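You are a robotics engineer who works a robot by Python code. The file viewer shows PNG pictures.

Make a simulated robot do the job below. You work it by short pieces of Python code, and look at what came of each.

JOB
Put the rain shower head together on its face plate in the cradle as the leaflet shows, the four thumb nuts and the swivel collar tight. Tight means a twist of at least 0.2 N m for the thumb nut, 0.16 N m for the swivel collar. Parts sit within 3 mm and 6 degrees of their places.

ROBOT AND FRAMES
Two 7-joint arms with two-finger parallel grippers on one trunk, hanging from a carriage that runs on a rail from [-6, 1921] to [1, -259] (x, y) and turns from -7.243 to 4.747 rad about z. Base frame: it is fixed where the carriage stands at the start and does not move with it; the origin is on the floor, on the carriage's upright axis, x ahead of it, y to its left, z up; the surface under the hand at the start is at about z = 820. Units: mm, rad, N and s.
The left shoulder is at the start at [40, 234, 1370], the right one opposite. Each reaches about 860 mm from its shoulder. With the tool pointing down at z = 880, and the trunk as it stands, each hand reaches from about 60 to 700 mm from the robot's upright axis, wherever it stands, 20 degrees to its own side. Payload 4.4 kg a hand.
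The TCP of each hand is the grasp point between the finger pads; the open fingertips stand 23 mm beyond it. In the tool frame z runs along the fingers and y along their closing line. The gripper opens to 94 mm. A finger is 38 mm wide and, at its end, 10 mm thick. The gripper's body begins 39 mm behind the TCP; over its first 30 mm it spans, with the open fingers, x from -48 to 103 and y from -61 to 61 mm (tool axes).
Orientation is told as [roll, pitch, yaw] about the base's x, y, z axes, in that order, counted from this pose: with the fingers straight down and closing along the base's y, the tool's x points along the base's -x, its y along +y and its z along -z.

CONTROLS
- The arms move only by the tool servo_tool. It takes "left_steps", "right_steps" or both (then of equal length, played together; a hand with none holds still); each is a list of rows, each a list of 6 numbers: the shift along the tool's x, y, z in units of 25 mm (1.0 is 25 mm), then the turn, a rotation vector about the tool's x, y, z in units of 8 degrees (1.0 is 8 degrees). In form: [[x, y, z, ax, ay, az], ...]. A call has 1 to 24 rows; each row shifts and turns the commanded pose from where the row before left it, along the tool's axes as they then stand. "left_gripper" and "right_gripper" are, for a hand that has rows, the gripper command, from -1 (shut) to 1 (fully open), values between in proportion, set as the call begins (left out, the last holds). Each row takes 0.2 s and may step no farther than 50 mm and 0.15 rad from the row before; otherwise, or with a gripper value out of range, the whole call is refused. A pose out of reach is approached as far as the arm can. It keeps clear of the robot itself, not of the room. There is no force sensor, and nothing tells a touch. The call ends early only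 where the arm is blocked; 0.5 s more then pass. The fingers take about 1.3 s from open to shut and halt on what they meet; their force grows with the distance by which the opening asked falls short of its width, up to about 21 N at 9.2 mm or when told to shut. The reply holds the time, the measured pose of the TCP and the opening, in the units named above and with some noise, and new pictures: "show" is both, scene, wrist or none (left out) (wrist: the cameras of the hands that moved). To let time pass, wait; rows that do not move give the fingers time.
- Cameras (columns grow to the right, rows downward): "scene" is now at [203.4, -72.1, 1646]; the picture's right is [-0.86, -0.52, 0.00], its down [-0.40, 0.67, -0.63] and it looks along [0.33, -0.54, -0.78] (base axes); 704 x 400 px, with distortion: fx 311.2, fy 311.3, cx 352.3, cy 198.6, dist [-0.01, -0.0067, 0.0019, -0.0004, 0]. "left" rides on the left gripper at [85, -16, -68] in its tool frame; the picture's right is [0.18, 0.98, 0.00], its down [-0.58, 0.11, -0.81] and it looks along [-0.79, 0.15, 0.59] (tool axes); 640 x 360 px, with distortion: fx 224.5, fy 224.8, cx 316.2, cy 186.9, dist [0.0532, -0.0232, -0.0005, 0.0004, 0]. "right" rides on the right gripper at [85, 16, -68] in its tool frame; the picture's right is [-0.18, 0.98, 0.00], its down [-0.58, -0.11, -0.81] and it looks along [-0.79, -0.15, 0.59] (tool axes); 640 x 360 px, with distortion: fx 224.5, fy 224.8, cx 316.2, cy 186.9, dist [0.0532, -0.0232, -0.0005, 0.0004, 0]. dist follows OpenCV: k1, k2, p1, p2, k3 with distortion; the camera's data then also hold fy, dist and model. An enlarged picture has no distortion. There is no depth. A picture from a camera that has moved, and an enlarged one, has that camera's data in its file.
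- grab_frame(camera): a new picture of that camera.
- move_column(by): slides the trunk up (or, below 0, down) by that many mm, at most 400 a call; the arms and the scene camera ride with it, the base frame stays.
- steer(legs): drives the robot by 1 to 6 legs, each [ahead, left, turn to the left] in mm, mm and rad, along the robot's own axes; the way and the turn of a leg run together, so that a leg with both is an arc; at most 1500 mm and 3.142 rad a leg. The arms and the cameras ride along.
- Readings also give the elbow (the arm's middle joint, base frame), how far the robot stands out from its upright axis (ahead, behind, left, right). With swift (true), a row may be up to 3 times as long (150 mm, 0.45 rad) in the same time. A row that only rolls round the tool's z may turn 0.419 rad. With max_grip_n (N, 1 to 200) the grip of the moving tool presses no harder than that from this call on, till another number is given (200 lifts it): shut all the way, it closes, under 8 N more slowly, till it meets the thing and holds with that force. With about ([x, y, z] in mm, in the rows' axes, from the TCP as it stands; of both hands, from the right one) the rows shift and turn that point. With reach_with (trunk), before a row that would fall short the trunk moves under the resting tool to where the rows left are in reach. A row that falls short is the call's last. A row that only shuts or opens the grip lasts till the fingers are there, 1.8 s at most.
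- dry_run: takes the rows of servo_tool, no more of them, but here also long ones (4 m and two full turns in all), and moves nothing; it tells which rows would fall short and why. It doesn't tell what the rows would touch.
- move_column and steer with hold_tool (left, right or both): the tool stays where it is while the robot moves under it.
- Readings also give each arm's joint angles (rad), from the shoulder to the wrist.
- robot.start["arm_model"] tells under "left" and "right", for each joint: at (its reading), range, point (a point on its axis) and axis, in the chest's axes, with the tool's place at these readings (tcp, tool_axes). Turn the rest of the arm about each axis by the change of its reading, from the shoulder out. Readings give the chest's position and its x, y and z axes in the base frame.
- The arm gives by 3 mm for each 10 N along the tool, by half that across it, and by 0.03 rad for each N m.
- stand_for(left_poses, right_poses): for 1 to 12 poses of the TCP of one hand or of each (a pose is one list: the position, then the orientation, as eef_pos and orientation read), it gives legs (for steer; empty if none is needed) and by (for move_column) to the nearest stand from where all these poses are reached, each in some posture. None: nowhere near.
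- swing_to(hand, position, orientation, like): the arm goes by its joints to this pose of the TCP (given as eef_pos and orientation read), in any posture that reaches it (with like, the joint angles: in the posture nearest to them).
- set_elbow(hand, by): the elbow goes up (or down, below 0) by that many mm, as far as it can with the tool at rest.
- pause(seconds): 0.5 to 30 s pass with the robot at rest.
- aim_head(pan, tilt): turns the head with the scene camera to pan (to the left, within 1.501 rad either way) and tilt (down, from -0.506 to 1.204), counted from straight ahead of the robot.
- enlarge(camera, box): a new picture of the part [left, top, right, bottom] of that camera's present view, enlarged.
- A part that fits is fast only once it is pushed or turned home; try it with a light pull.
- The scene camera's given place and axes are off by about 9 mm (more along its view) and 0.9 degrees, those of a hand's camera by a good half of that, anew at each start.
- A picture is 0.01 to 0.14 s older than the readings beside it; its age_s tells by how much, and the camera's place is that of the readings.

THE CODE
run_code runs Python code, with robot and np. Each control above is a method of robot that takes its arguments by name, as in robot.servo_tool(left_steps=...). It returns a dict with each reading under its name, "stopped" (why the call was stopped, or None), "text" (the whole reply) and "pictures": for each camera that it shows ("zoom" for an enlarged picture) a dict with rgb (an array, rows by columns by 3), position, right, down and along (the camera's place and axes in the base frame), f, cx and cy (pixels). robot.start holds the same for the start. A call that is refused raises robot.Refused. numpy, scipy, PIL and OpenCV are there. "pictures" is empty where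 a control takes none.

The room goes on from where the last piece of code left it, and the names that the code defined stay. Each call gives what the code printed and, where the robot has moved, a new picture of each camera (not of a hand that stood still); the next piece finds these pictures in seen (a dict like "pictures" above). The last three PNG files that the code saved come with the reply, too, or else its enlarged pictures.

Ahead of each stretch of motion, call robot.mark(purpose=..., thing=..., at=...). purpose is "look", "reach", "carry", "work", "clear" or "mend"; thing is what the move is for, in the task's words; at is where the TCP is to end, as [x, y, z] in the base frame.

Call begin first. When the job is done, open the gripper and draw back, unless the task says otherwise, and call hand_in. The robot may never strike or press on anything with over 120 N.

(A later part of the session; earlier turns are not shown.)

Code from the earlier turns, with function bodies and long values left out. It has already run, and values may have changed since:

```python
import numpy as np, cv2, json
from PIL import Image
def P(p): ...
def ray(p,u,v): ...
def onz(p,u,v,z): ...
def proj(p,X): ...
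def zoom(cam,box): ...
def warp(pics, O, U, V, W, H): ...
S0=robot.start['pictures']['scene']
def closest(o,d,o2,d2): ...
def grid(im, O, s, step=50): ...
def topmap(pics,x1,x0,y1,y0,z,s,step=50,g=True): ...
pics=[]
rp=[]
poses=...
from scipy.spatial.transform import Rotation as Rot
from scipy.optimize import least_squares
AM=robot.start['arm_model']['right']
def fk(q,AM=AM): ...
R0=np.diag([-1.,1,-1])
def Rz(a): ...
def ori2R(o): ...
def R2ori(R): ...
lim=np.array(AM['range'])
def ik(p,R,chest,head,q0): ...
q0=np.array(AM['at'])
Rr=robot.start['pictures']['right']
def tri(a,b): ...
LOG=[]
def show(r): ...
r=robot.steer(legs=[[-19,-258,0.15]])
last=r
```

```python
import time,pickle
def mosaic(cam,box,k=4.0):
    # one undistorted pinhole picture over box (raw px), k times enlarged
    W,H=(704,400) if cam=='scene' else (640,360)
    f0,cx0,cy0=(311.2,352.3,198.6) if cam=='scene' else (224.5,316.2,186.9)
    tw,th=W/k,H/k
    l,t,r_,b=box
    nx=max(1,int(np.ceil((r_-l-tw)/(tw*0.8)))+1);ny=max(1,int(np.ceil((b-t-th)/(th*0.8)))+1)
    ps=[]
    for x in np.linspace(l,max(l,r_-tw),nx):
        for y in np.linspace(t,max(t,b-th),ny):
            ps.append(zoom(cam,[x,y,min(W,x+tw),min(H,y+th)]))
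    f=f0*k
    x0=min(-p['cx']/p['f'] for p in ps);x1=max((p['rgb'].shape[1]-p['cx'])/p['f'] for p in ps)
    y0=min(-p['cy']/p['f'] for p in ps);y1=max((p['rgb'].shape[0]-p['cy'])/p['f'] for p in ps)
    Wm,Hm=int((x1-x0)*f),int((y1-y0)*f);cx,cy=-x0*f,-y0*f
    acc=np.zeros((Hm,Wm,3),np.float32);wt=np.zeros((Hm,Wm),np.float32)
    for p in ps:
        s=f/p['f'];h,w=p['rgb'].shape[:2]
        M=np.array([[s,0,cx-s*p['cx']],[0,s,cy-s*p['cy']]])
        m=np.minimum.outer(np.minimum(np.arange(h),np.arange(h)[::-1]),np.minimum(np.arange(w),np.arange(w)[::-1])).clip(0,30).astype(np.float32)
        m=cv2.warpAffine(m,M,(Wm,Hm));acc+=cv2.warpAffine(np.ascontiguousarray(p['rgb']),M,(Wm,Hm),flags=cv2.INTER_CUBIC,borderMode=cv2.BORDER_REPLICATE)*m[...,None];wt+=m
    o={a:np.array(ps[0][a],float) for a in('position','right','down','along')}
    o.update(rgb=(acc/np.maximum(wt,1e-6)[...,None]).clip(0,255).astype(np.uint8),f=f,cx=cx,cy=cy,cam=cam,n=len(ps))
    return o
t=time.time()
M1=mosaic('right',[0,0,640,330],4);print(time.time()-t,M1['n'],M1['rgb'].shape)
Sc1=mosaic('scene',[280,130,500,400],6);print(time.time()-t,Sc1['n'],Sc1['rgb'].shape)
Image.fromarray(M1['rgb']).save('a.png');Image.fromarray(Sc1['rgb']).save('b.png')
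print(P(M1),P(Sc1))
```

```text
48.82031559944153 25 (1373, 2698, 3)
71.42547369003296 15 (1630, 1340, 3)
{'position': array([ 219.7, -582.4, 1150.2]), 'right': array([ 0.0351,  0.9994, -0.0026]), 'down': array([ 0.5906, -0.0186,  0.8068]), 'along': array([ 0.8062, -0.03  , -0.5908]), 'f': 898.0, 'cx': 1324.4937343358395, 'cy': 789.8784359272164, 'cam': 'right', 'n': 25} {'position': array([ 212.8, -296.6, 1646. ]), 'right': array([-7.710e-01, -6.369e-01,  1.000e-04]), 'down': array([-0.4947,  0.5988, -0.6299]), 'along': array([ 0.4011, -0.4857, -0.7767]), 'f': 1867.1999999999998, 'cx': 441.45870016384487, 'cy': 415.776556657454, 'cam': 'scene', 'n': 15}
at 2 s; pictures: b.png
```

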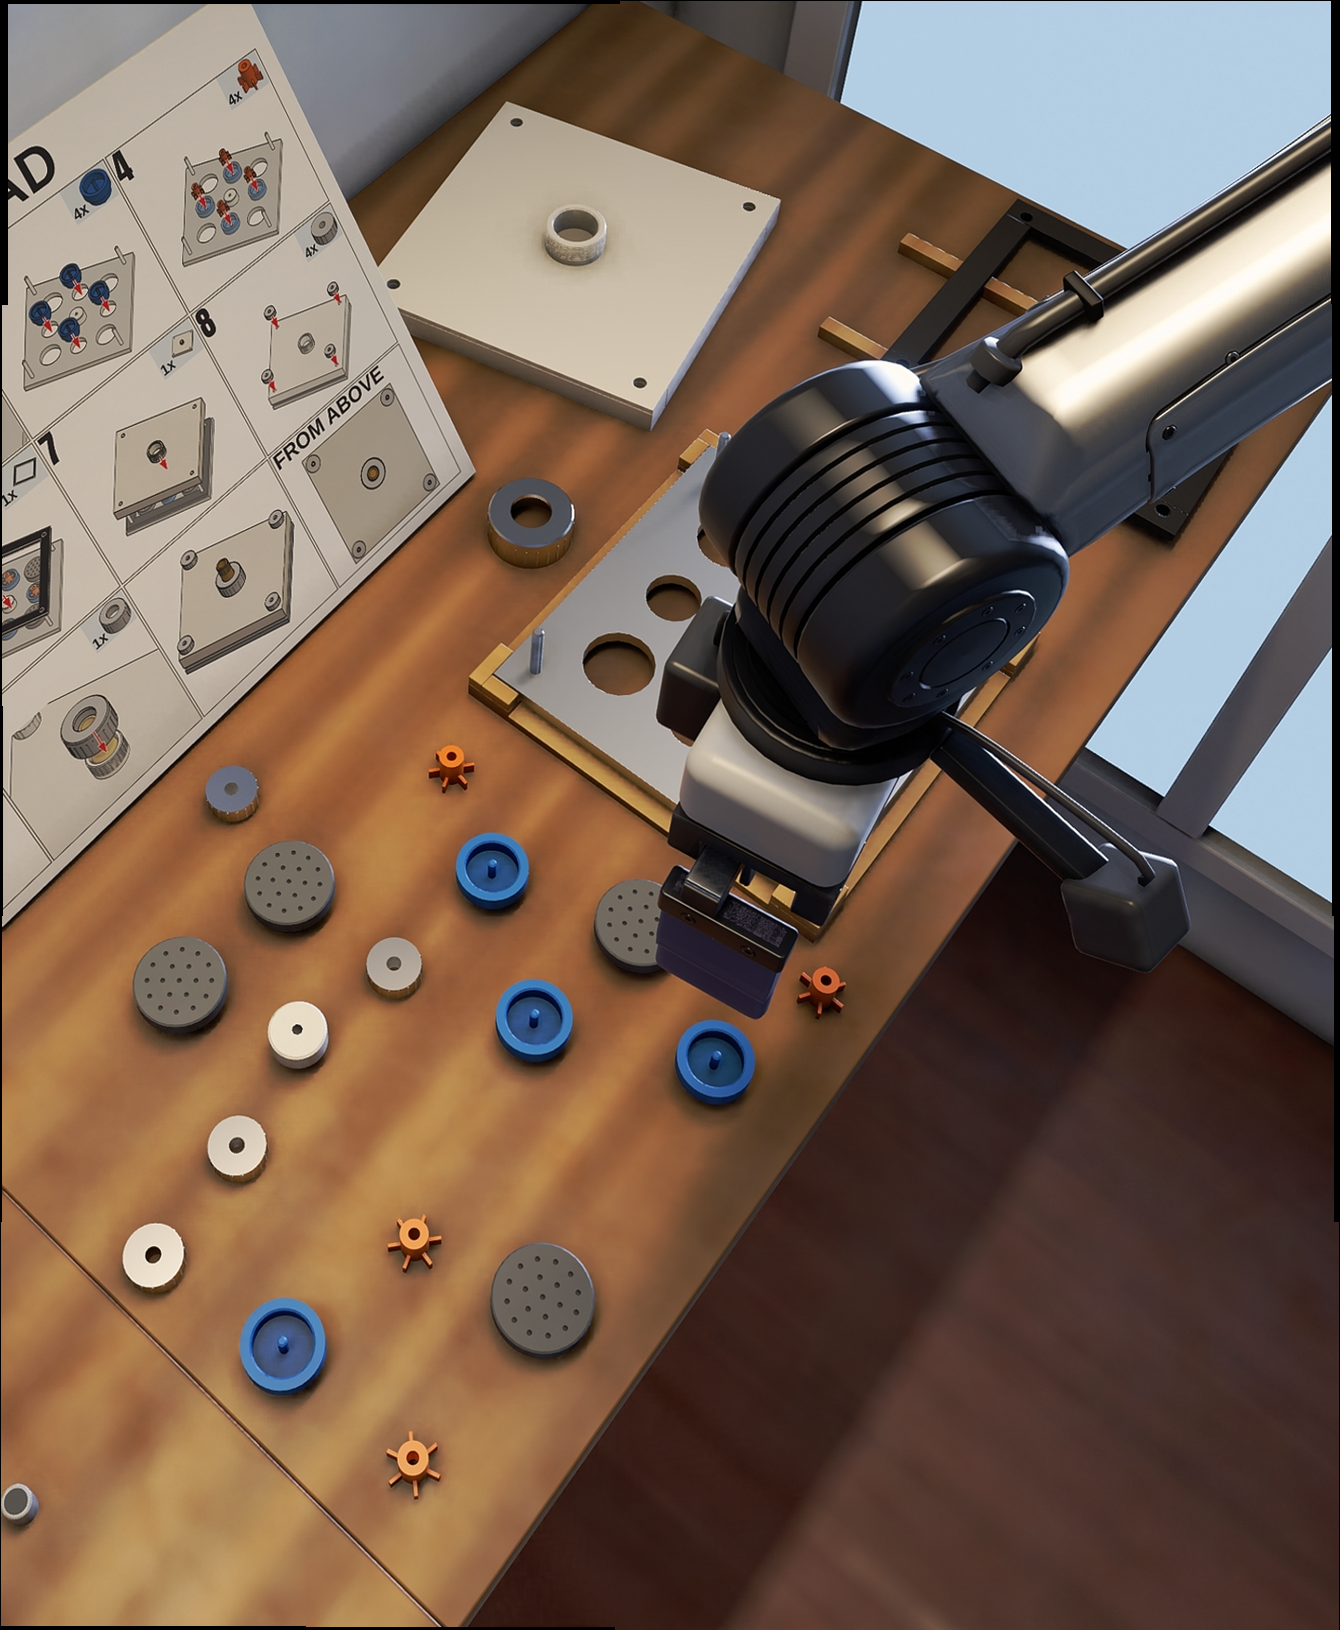

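View /workdir/runs/start0/a.png

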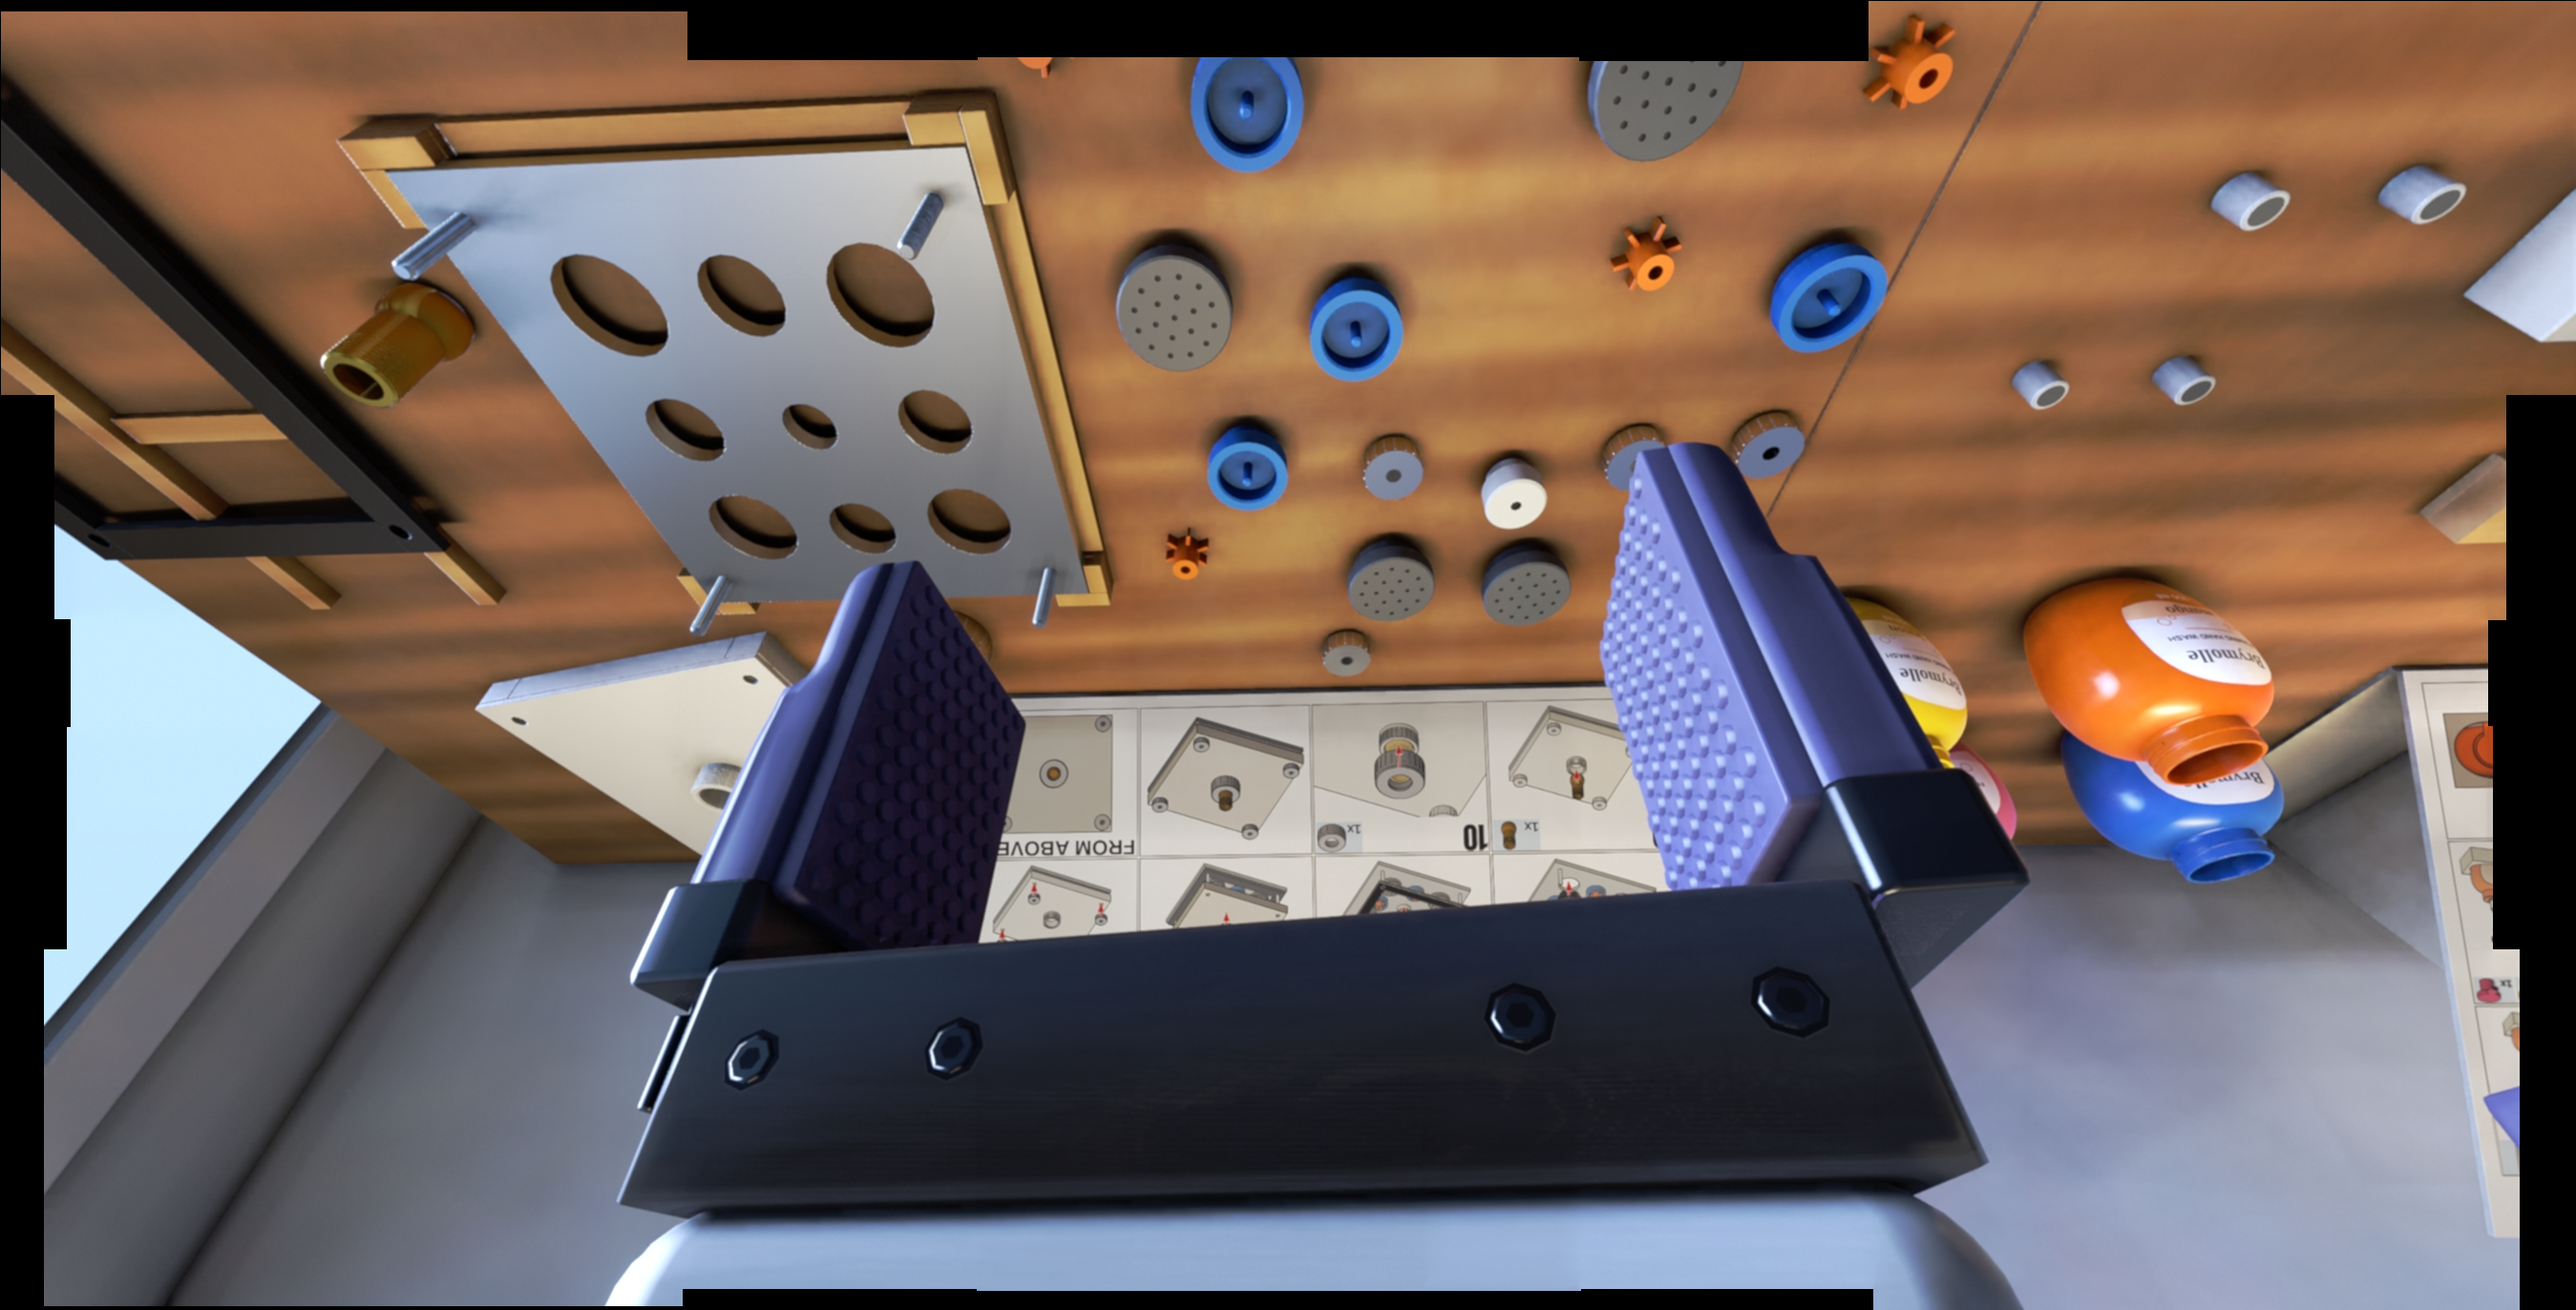

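```python
import os
print(os.getcwd(), os.cpu_count())
Image.fromarray(M1['rgb'][:900,:1400]).save('a1.png');Image.fromarray(M1['rgb'][:900,1100:2500]).save('a2.png')
```

```text
/workdir/runs/start0 2
at 2 s; pictures: a1.png, a2.png
```

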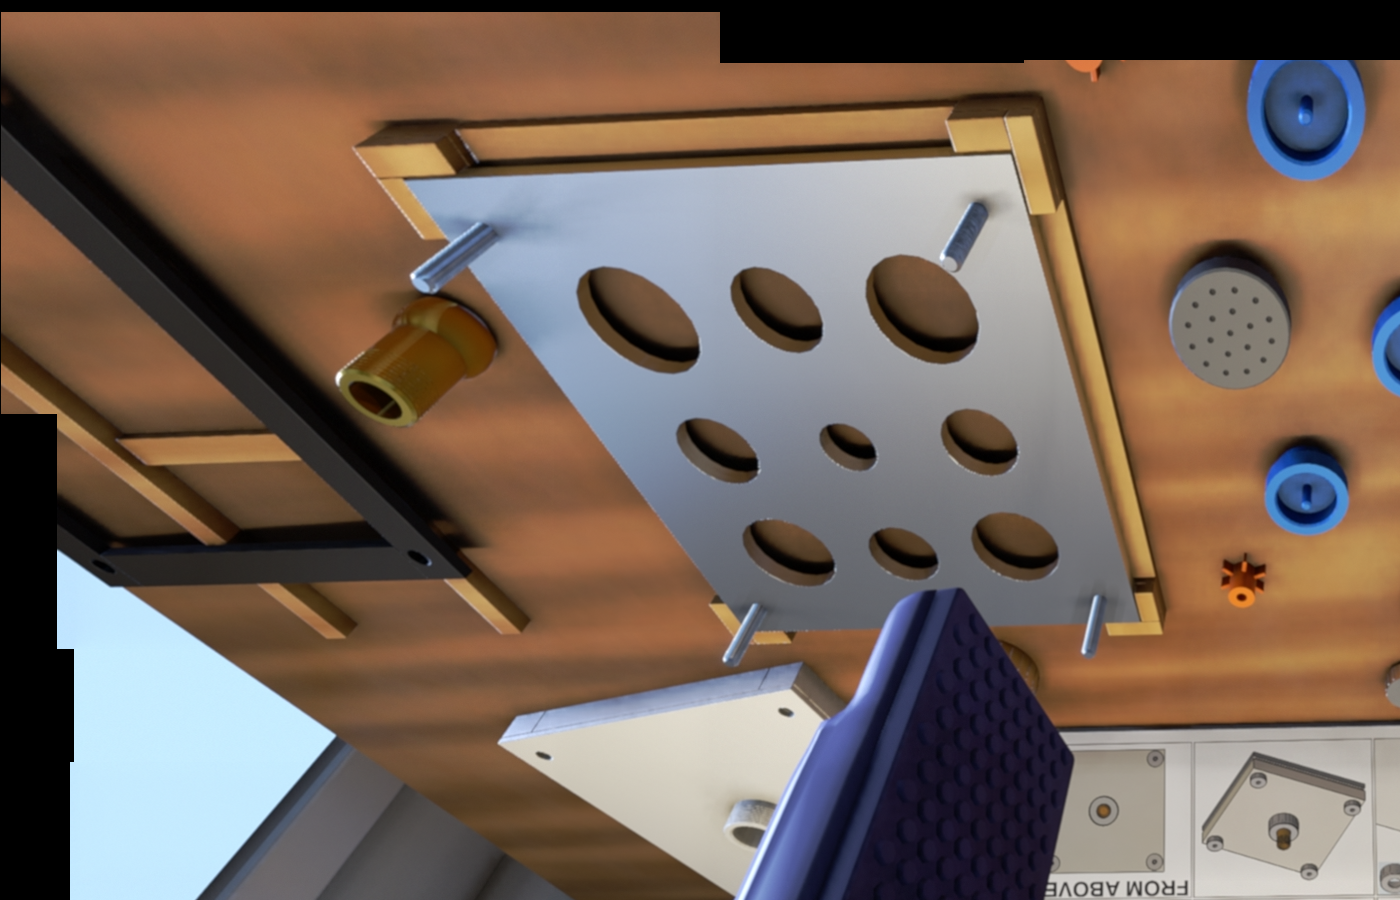

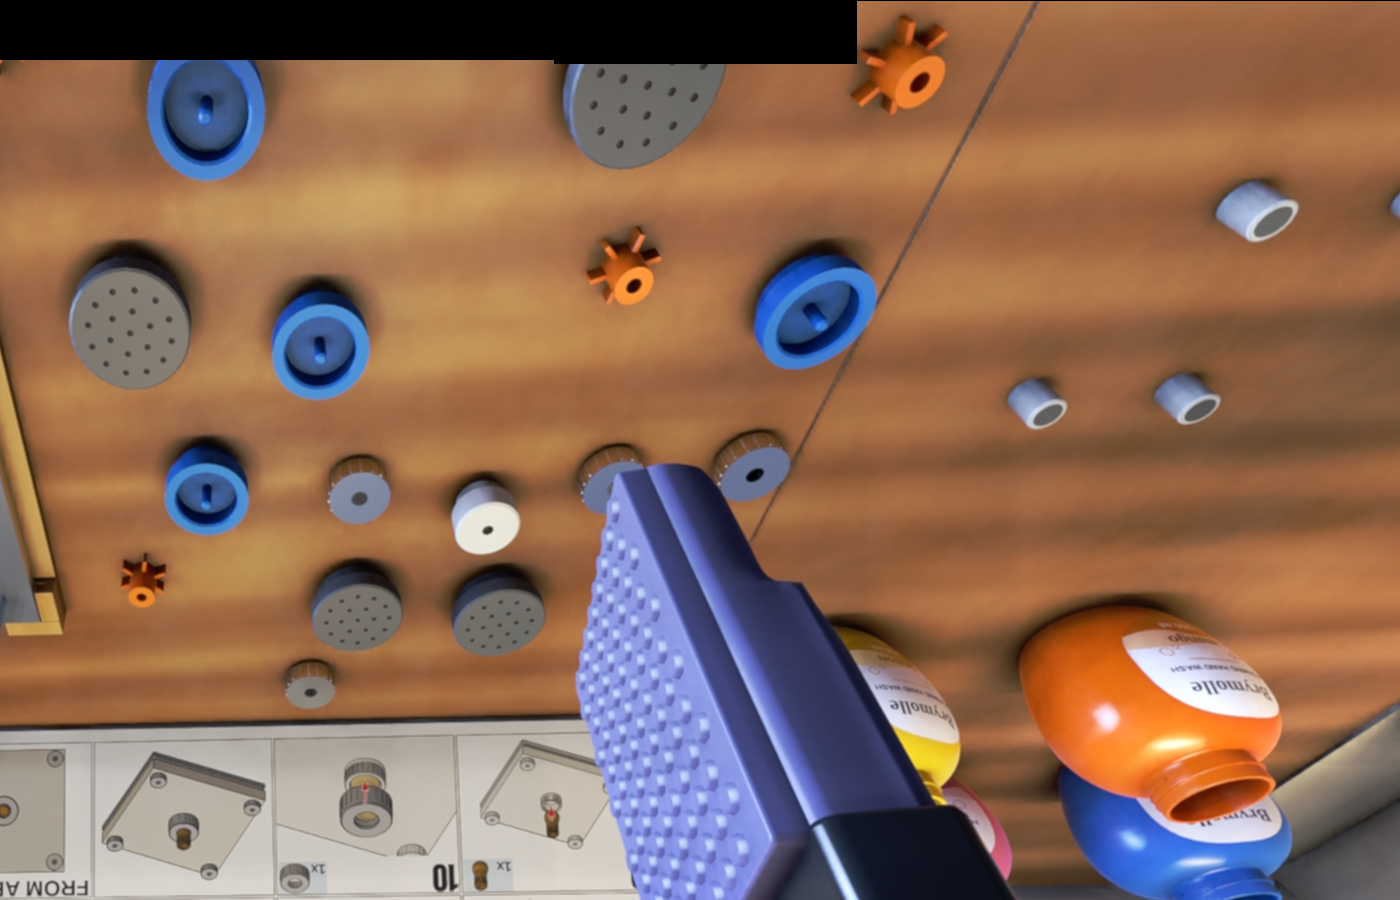

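```python
def camR(p):
    R=np.array([p['right'],p['down'],p['along']],float).T
    u,s,vt=np.linalg.svd(R);return u@vt
def nrm_map(p,uv):
    X=np.array([700-uv[1]/1.8,-300-uv[0]/1.8,820])-p['position'];c=np.array([p['right'],p['down'],p['along']])@X;return c[:2]/c[2]
def nrm_px(p,uv): return np.array([(uv[0]-p['cx'])/p['f'],(uv[1]-p['cy'])/p['f']])
def a2(u,v): return (u+1100,v)
N=None
OB={'white':[(367,432),(342,396),a2(488,530),(297,1029)],
'nut1':[(165,465),(139,442),a2(755,475),(153,1254)],'nut2':[(264,458),(239,435),N,(237,1145)],'nut3':[(454,457),(433,432),a2(359,498),(394,963)],'nut4':[(485,242),(461,212),a2(311,692),(231,788)],
'disc1':[(334,330),(307,295),a2(499,619),(180,980)],'disc2':[(455,341),(433,305),a2(357,615),(289,880)],'disc3':[N,(602,563),a2(131,327),(640,921)],'disc4':[N,(310,687),a2(647,85),(543,1297)],
'cup1':[(185,580),(157,555),a2(817,318),(283,1343)],'cup2':[(495,574),(478,545),a2(320,351),(534,1017)],'cup3':[(576,466),N,a2(207,498),(492,869)],'cup4':[N,(546,682),a2(206,112),(715,1058)],
'rot1':[(189,703),(163,682),a2(920,82),(413,1458)],'rot2':[(305,607),(281,582),a2(633,286),(414,1234)],'rot3':[(636,371),N,a2(141,597),(451,756)],'rot4':[N,(659,716),N,(826,980)],
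'hole1':[(810,430),(795,397),(1015,546),(619,664)],'hole2':[(901,426),(889,392),(903,553),(673,597)],'hole3':[(993,431),(982,397),(789,552),N],
'hole4':[(805,521),(791,490),(979,442),N],'hole5':[(901,523),(889,490),(848,447),N],'hole6':[(996,523),(985,490),(718,450),N],
'hole7':[N,(795,584),(922,309),N],'hole8':[N,(889,588),(777,309),N],'hole9':[(991,615),(982,584),(638,320),N],
'cov1':[(1099,246),(1089,203),(786,712),(640,382)],'cov2':[(1389,189),(1381,144),(544,755),(749,206)],'cov3':[N,N,N,(516,122)],'cov4':[N,N,N,(393,284)],
'boss0':[(1249,54),N,N,(577,224)],
'gas1':[(1296,443),(1292,402),(419,557),N],'gas2':[(1571,439),(1552,406),(104,566),(1026,217)],'gas3':[(1292,738),N,N,(1163,510)],'gas4':[(1566,731),N,N,N],
'ball0':[(1203,591),(1247,525),(377,396),N],'collar0':[(898,260),N,N,(531,511)],
'stud1':[(808,352),N,(1087,652),(539,632)],'stud2':[(1116,353),(1156,265),(730,660),N],'stud3':[(1113,661),(1158,601),(424,285),N],'stud4':[N,(822,602),(950,264),N]}
VW=[S0,Rr,M1,Sc1];kind=[0,1,1,0]
names=list(OB);types=sorted(set(n[:-1] for n in names))
obs=[]
for n in names:
    for i,uv in enumerate(OB[n]):
        if uv is not None: obs.append((names.index(n),i,(nrm_map if i<2 else nrm_px)(VW[i],uv)))
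def unpack(x):
    xy=x[:2*len(names)].reshape(-1,2);z=x[2*len(names):2*len(names)+len(types)];k=2*len(names)+len(types)
    X=np.c_[xy,[z[types.index(n[:-1])] for n in names]]
    return X,x[k:k+12].reshape(2,6),x[k+12:].reshape(-1,6)
def campose(p,m,d):
    R=camR(p);return Rot.from_rotvec(d[3:]).as_matrix()@R@Rot.from_rotvec(m[3:]).as_matrix(),p['position']+d[:3]+R@m[:3]
def res(x):
    X,m,d=unpack(x);C=[campose(VW[i],m[kind[i]],d[i]) for i in range(4)];o=[]
    for j,i,uv in obs:
        c=C[i][0].T@(X[j]-C[i][1]);o+=list((c[:2]/c[2]-uv)/(0.0012 if kind[i] else 0.0006))
    return np.r_[o,m[0]/np.r_[5,5,7,.01,.01,.01],m[1]/np.r_[3,3,4,.005,.005,.005],(d/np.r_[1,1,1,.0012,.0012,.0012]).ravel()]
x0=np.r_[np.tile([400,-600],len(names)),[840]*len(types),np.zeros(12+24)].astype(float)
s=least_squares(res,x0,x_scale='jac');X,m,d=unpack(s.x)
print(np.sqrt(np.mean(s.fun**2)),m.round(4),d.round(4))
W={n:X[i] for i,n in enumerate(names)}
for n in names: print(n,W[n].round(1))
cov=np.linalg.inv(s.jac.T@s.jac);print(np.sqrt(np.diag(cov))[[0,1,2*len(names)]],np.sqrt(np.diag(cov))[-30:-24])
mh=m[1].copy();ms=m[0].copy()
```

```text
0.6348294655711905 [[-2.8774e+00  1.5873e+00 -3.2243e+00  2.0000e-04 -8.8000e-03 -8.4000e-03]
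 [-8.4510e-01 -1.3810e-01 -4.4300e-02 -2.2000e-03 -4.5000e-03 -4.3000e-03]] [[ 8.140e-02  1.364e-01 -1.462e-01 -0.000e+00  1.000e-04  3.000e-04]
 [ 2.459e-01 -2.700e-01 -8.950e-02 -5.000e-04  2.000e-04 -0.000e+00]
 [-2.979e-01  1.372e-01  7.830e-02  2.000e-04 -2.000e-04 -0.000e+00]
 [-2.950e-02 -3.600e-03  1.574e-01  0.000e+00 -1.000e-04 -2.000e-04]]
white [ 460.7 -485.   842.1]
nut1 [ 444.6 -379.9  832.1]
nut2 [ 448.8 -433.9  832.1]
nut3 [ 450.9 -538.3  832.1]
nut4 [ 569.2 -553.5  832.1]
disc1 [ 517.  -468.3  837.7]
disc2 [ 512.3 -534.8  837.7]
disc3 [ 375.7 -624.   837.7]
disc4 [ 311.2 -469.5  837.7]
cup1 [ 379.6 -389.1  837.9]
cup2 [ 385.5 -558.   837.9]
cup3 [ 444.7 -600.9  837.9]
cup4 [ 313.6 -594.5  837.9]
rot1 [ 313.6 -392.3  836.9]
rot2 [ 366.8 -454.8  836.9]
rot3 [ 497.6 -634.   836.9]
rot4 [ 296.2 -655.7  836.9]
hole1 [ 466.5 -729.2  836.2]
hole2 [ 469.2 -779.5  836.2]
hole3 [ 467.1 -829.7  836.2]
hole4 [ 416.9 -727.4  836.2]
hole5 [ 417.1 -779.7  836.2]
hole6 [ 417.2 -831.7  836.2]
hole7 [ 366.4 -729.4  836.2]
hole8 [ 364.6 -779.6  836.2]
hole9 [ 366.8 -830.   836.2]
cov1 [ 567.5 -883.   839.7]
cov2 [  600.2 -1039.9   839.7]
cov3 [  757.  -1007.    839.7]
cov4 [ 724.  -850.   839.7]
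boss0 [ 666.2 -951.5  849.7]
gas1 [ 464.3 -995.7  836.2]
gas2 [  466.1 -1143.7   836.2]
gas3 [ 301.2 -994.4  836.2]
gas4 [  307.5 -1143.6   836.2]
ball0 [ 375.2 -912.2  866.5]
collar0 [ 557.1 -770.9  842.7]
stud1 [ 495.6 -698.6  872.7]
stud2 [ 496.1 -858.5  872.7]
stud3 [ 336.9 -858.9  872.7]
stud4 [ 336.2 -699.1  872.7]
[3.14433634 2.7800262  3.73335847] [2.62434798e+00 2.74213869e+00 3.33538975e+00 2.29590935e-03
 2.98397089e-03 2.64376638e-03]
at 2 s; pictures: none, as the robot has not moved
```

```python
def toolpose(r): return ori2R(r['right_orientation']),np.array(r['right_eef_pos'],float)
for r_,p in ((robot.start,Rr),(last,M1)):
    R,t=toolpose(r_);print((R.T@(p['position']-t)).round(2),(R.T@camR(p)).T.round(4))
# nominal mount
def mk(yaw,pit):
    al=np.array([-np.cos(pit)*np.cos(yaw),-np.cos(pit)*np.sin(yaw),np.sin(pit)]);ri=np.array([-np.sin(yaw),np.cos(yaw),0]);return np.c_[ri,np.cross(al,ri),al]
RM0=mk(np.arctan2(16,85),np.radians(36.25));TM0=np.array([85.,16,-68]);print(RM0.T.round(4))
def mount(m): return RM0@Rot.from_rotvec(m[3:]).as_matrix(),TM0+RM0@m[:3]
def toolcam(p,m):
    R,t=mount(m);return dict(p,position=t,right=R[:,0],down=R[:,1],along=R[:,2])
pc=toolcam(M1,mh);im=M1['rgb'].copy()
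for sy in(-1,1):
    for y in (47,57):
        pts=proj(pc,[[19,sy*y,23],[-19,sy*y,23],[-19,sy*y,-23],[19,sy*y,-23]])
        cv2.polylines(im,[(pts*16).astype(np.int32)],True,(0,255,0),1,cv2.LINE_AA,4)
Image.fromarray(im[430:1300,620:2160]).save('a1.png')
```

```text
[ 84.75  14.02 -67.83] [[-1.838e-01  9.830e-01  3.000e-04]
 [-5.813e-01 -1.085e-01 -8.064e-01]
 [-7.926e-01 -1.484e-01  5.914e-01]]
[ 84.4   15.83 -68.87] [[-0.1841  0.9829  0.0046]
 [-0.5811 -0.105  -0.807 ]
 [-0.7927 -0.1513  0.5905]]
[[-0.185   0.9827  0.    ]
 [-0.5811 -0.1094 -0.8064]
 [-0.7925 -0.1492  0.5913]]
at 2 s; pictures: a1.png
```

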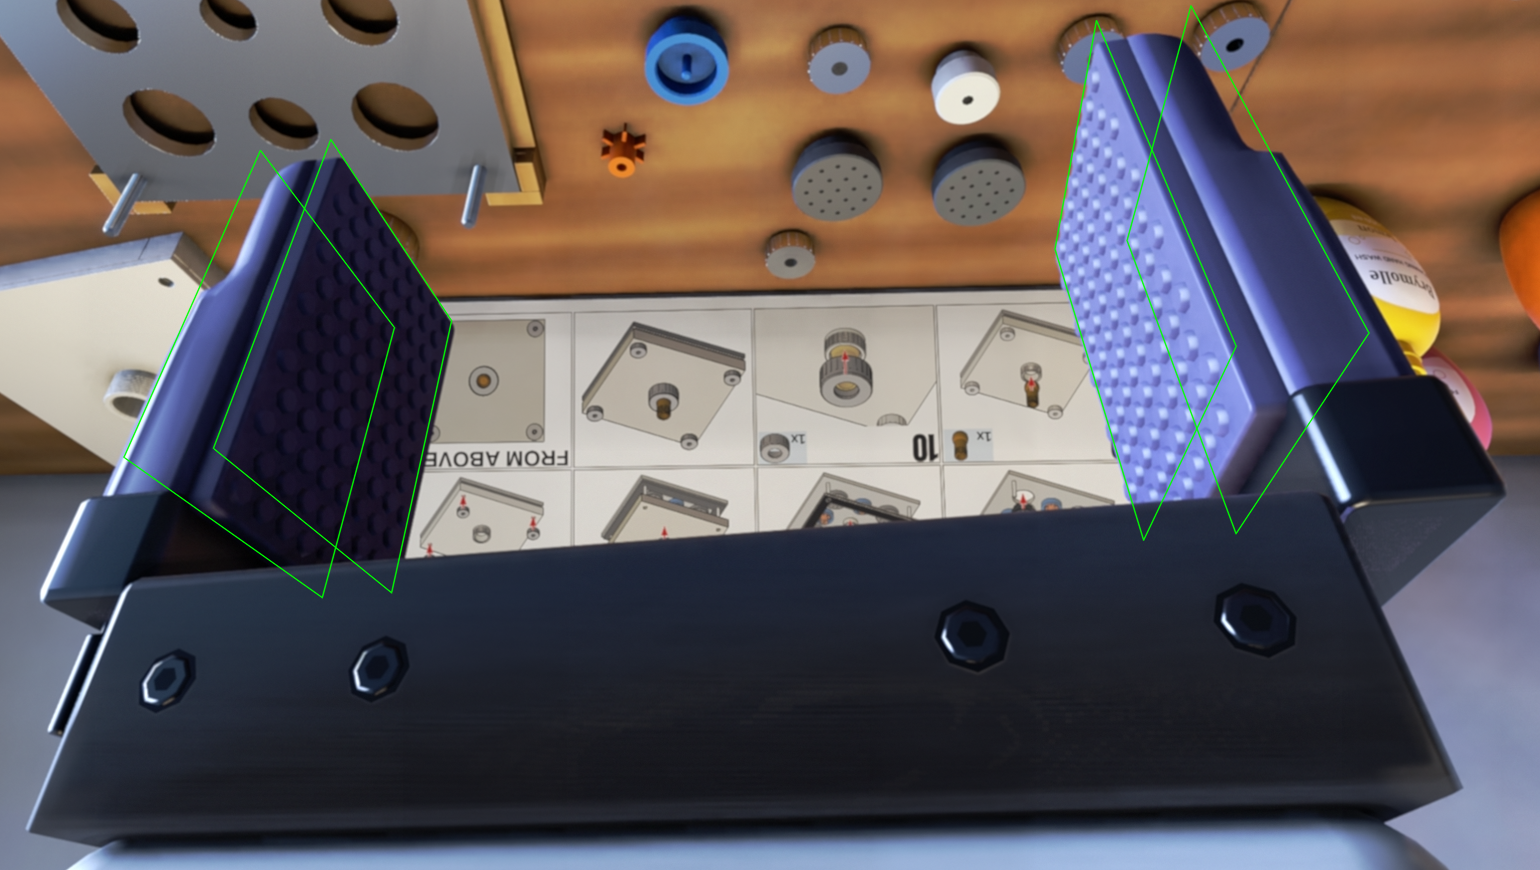

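```python
from scipy.spatial.transform import Slerp
def Y(yaw): return ori2R([0,0,yaw])
CMD={'R':Y(0.149),'t':np.array([305.2,-585.2,1081.4])}
def gcmd(w): return float(np.clip(2*w/94-1,-1,1))
def plan(pts,R1=None,vmax=200,acc=450,rad=30,wmax=0.65,rspan=(0,1),vend=None):
    P_=[CMD['t']]+[np.array(p,float) for p in pts];Ra=CMD['R'];R1=Ra if R1 is None else R1
    D=[P_[0]]
    for i in range(1,len(P_)-1):
        a,b,c=P_[i-1],P_[i],P_[i+1];la,lc=np.linalg.norm(a-b),np.linalg.norm(c-b)
        if la<1e-6 or lc<1e-6: continue
        ra=min(rad,la*(0.5 if i>1 else 0.7));rc=min(rad,lc*(0.5 if i<len(P_)-2 else 0.7))
        s_,e_=b+(a-b)/la*ra,b+(c-b)/lc*rc
        D+=[(1-u)**2*s_+2*u*(1-u)*b+u*u*e_ for u in np.linspace(0,1,15)]
    D.append(P_[-1]);D=np.array(D);sl=np.r_[0,np.cumsum(np.linalg.norm(np.diff(D,axis=0),axis=1)+1e-9)];L=sl[-1]
    rv=Rot.from_matrix(Ra.T@R1).as_rotvec();ang=np.linalg.norm(rv)
    u=np.linspace(0,1,400);fr=np.clip((u-rspan[0])/(rspan[1]-rspan[0]),0,1)
    Le=max(L,ang*100,1e-3)
    v=np.minimum(vmax,np.sqrt(2*acc*np.minimum(u,1-u)*Le)+8)
    dt=np.maximum(Le/399/((v[1:]+v[:-1])/2),np.diff(fr)*ang/wmax);T=np.r_[0,np.cumsum(dt)]
    n=max(1,int(np.ceil(T[-1]/0.2)));uu=np.interp(np.linspace(0,T[-1],n+1)[1:],T,u)
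    return [(Ra@Rot.from_rotvec(rv*np.interp(x,u,fr)).as_matrix(),np.array([np.interp(x*L,sl,D[:,k]) for k in range(3)])) for x in uu]
def rows(poses):
    R,t=CMD['R'],CMD['t'];o=[]
    for R2,t2 in poses:
        o.append([float(a) for a in np.r_[R.T@(t2-t)/25,Rot.from_matrix(R.T@R2).as_rotvec()/np.radians(8)]]);R,t=R2,t2
    return o
def play(poses,grip=None,**kw):
    global last
    for i in range(0,len(poses),24):
        ps=poses[i:i+24];a=dict(right_steps=rows(ps),**kw)
        if grip is not None: a['right_gripper']=gcmd(grip)
        last=robot.servo_tool(**a);CMD['R'],CMD['t']=ps[-1][0],ps[-1][1].copy()
        R,t=toolpose(last);LOG.append(dict({k:v for k,v in last.items() if k!='pictures'},cmd=dict(CMD)))
        print('t',last['time'],'pos',last['right_eef_pos'],'err',(t-CMD['t']).round(1),(Rot.from_matrix(R@CMD['R'].T).as_rotvec()*1000).round(0),'w',last['right_grip_width'],'q',np.round(last['right_joint angles'],2),'STOP '+str(last['stopped']) if last['stopped'] else '')
        if last['stopped']: print(last['text']);raise RuntimeError('stopped')
    return last
def move(pts,R1=None,grip=None,kw={},**k): return play(plan(pts,R1,**k),grip,**kw)
def dry(pts,R1=None,**k): return robot.dry_run(right_steps=rows(plan(pts,R1,**k))[:24])['text']
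tg=[[460.7,-485,940],[460.7,-485,895]]
print(dry(tg,Y(0)))
robot.mark(purpose='reach',thing='white centre nozzle',at=[460.7,-485,855])
move(tg,Y(0),grip=46)
print(last['text'])
M2=mosaic('right',[80,0,560,200],4);M2['r']=last;print(P(M2)['position'])
Image.fromarray(M2['rgb']).save('a1.png')
```

```text
every row is in reach
t 4.7 pos [461.5, -484.1, 896.2] err [0.8 0.9 1.2] [-2.  6.  5.] w 45.4 q [ 0.28  0.71 -0.66  1.75  0.72 -1.54  0.76] 
time: 4.7
left_eef_pos: [446.5, -205.2, 1107.7]
left_orientation: [0.002, 0.001, 0.148]
left_grip_width: 93.9
left_joint angles: [1.141, 0.257, -1.347, 1.784, 1.182, -1.754, 1.445]
left_elbow: [334.1, 95.7, 1223.5]
right_eef_pos: [461.5, -484.1, 896.2]
right_orientation: [-0.002, 0.006, 0.005]
right_grip_width: 45.4
right_joint angles: [0.279, 0.709, -0.663, 1.751, 0.724, -1.541, 0.757]
right_elbow: [211.8, -692.3, 1091.2]
right joints allow a turn about the tool's z of: [3.142, -4.014]
trunk travel left (down, up): [-507.0, 263.0]
robot x, y, heading: [2.2, -257.2, 0.15]
stands out: [496.0, 94.0, 362.0, 548.0]
chest position: [0.5, -254.6, 1370.8]
chest axes: [[0.989, 0.1476, -0.0001], [-0.1476, 0.989, 0.0], [0.0001, 0.0001, 1.0]]
head pan, tilt: [-1.028, 0.89]
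[ 378.1 -468.6  964. ]
at 5 s; pictures: scene, right, a1.png
```

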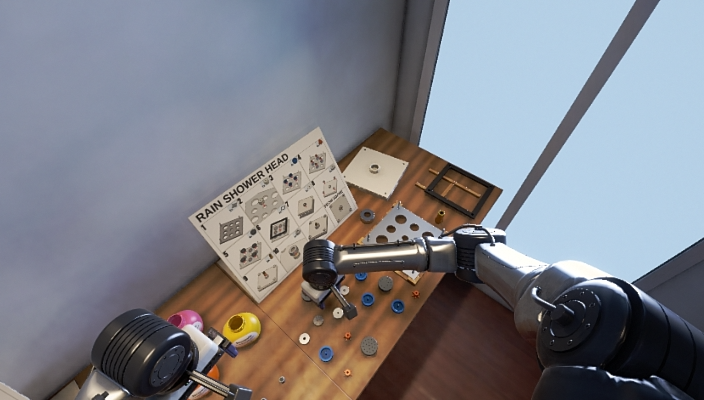

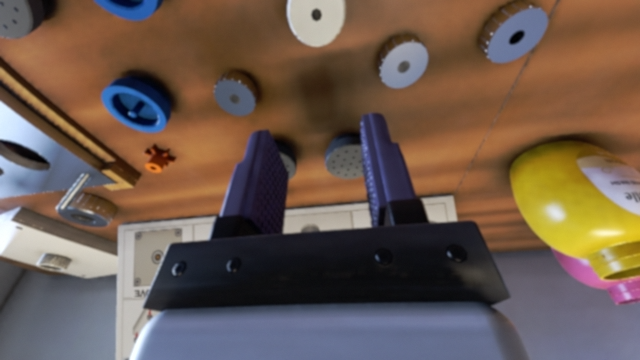

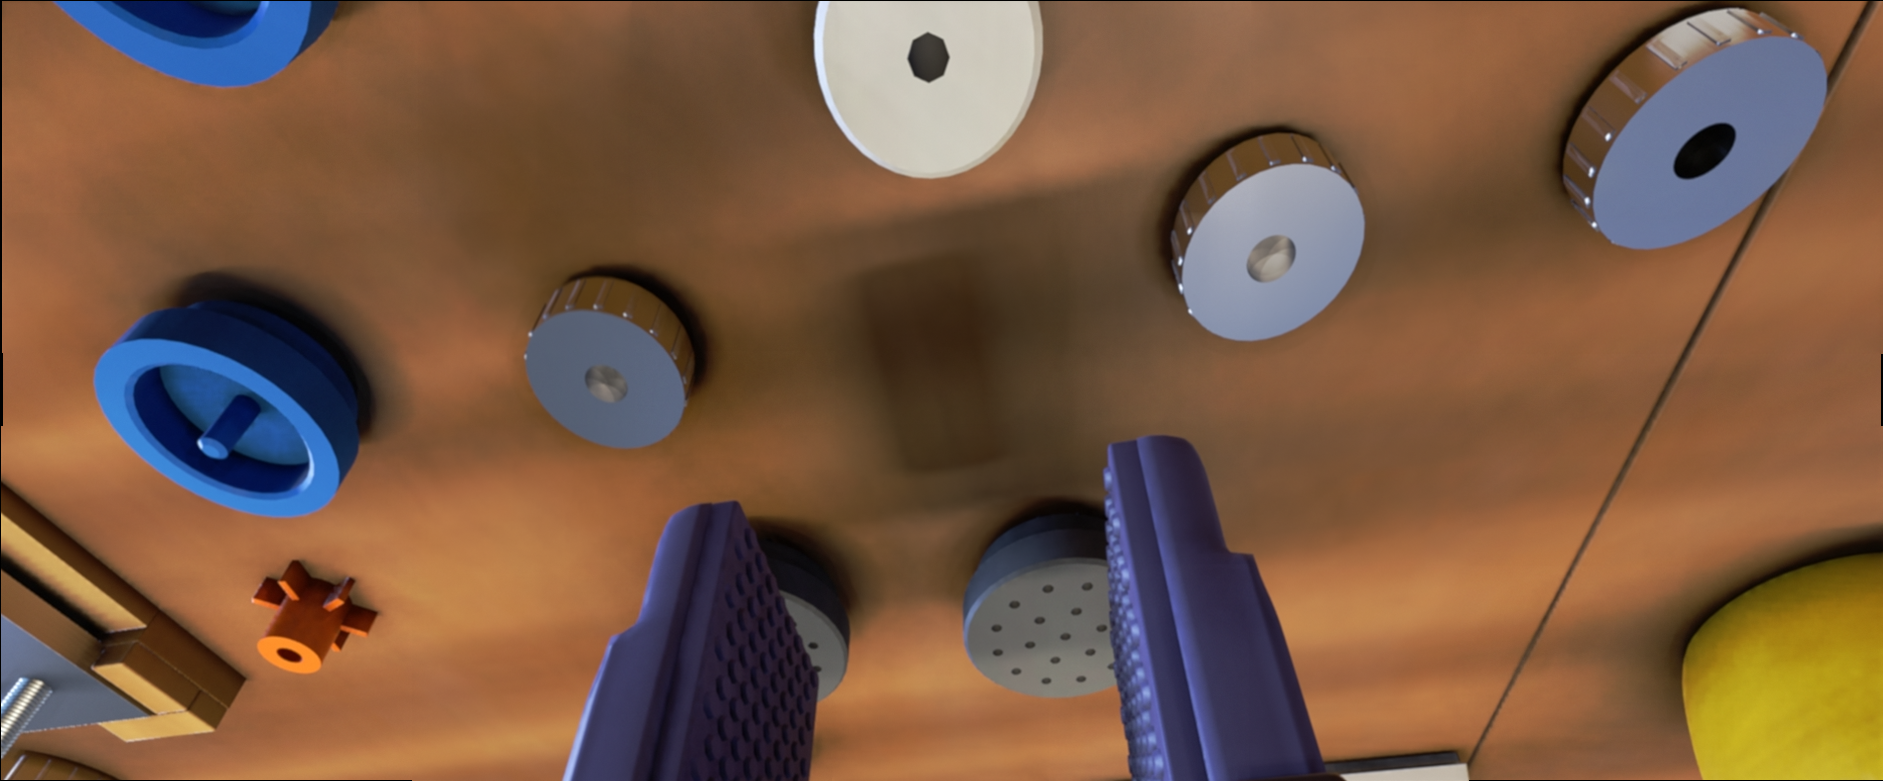

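```python
Sc2=mosaic('scene',[290,140,505,385],6)
def fixed(p,m,d=np.zeros(6)):
    R,t=campose(p,m,d);return dict(p,position=t,right=R[:,0],down=R[:,1],along=R[:,2])
pc=fixed(Sc2,ms);im=Sc2['rgb'].copy()
for n in W:
    u,v=proj(pc,W[n])[0];cv2.drawMarker(im,(int(u),int(v)),(0,255,0),0,8,1)
Image.fromarray(im).save('b.png')
pc=fixed(M2,mh)
for n,uv in (('white',(928,57)),('nut3',(606,384)),('nut2',(1271,258)),('nut1',(1704,151)),('rot3',(289,655)),('disc1',(1065,636)),('cup3',(213,446))):
    print(n,onz(pc,*uv,W[n][2]).round(1),W[n].round(1))
```

```text
white [ 413.8 -477.3  842.1] [ 460.7 -485.   842.1]
nut3 [ 451.5 -537.7  832.1] [ 450.9 -538.3  832.1]
nut2 [ 449.3 -433.7  832.1] [ 448.8 -433.9  832.1]
nut1 [ 444.8 -379.7  832.1] [ 444.6 -379.9  832.1]
rot3 [ 497.7 -633.7  836.9] [ 497.6 -634.   836.9]
disc1 [ 518.9 -467.6  837.7] [ 517.  -468.3  837.7]
cup3 [ 447.5 -605.2  837.9] [ 444.7 -600.9  837.9]
at 5 s; pictures: b.png
```

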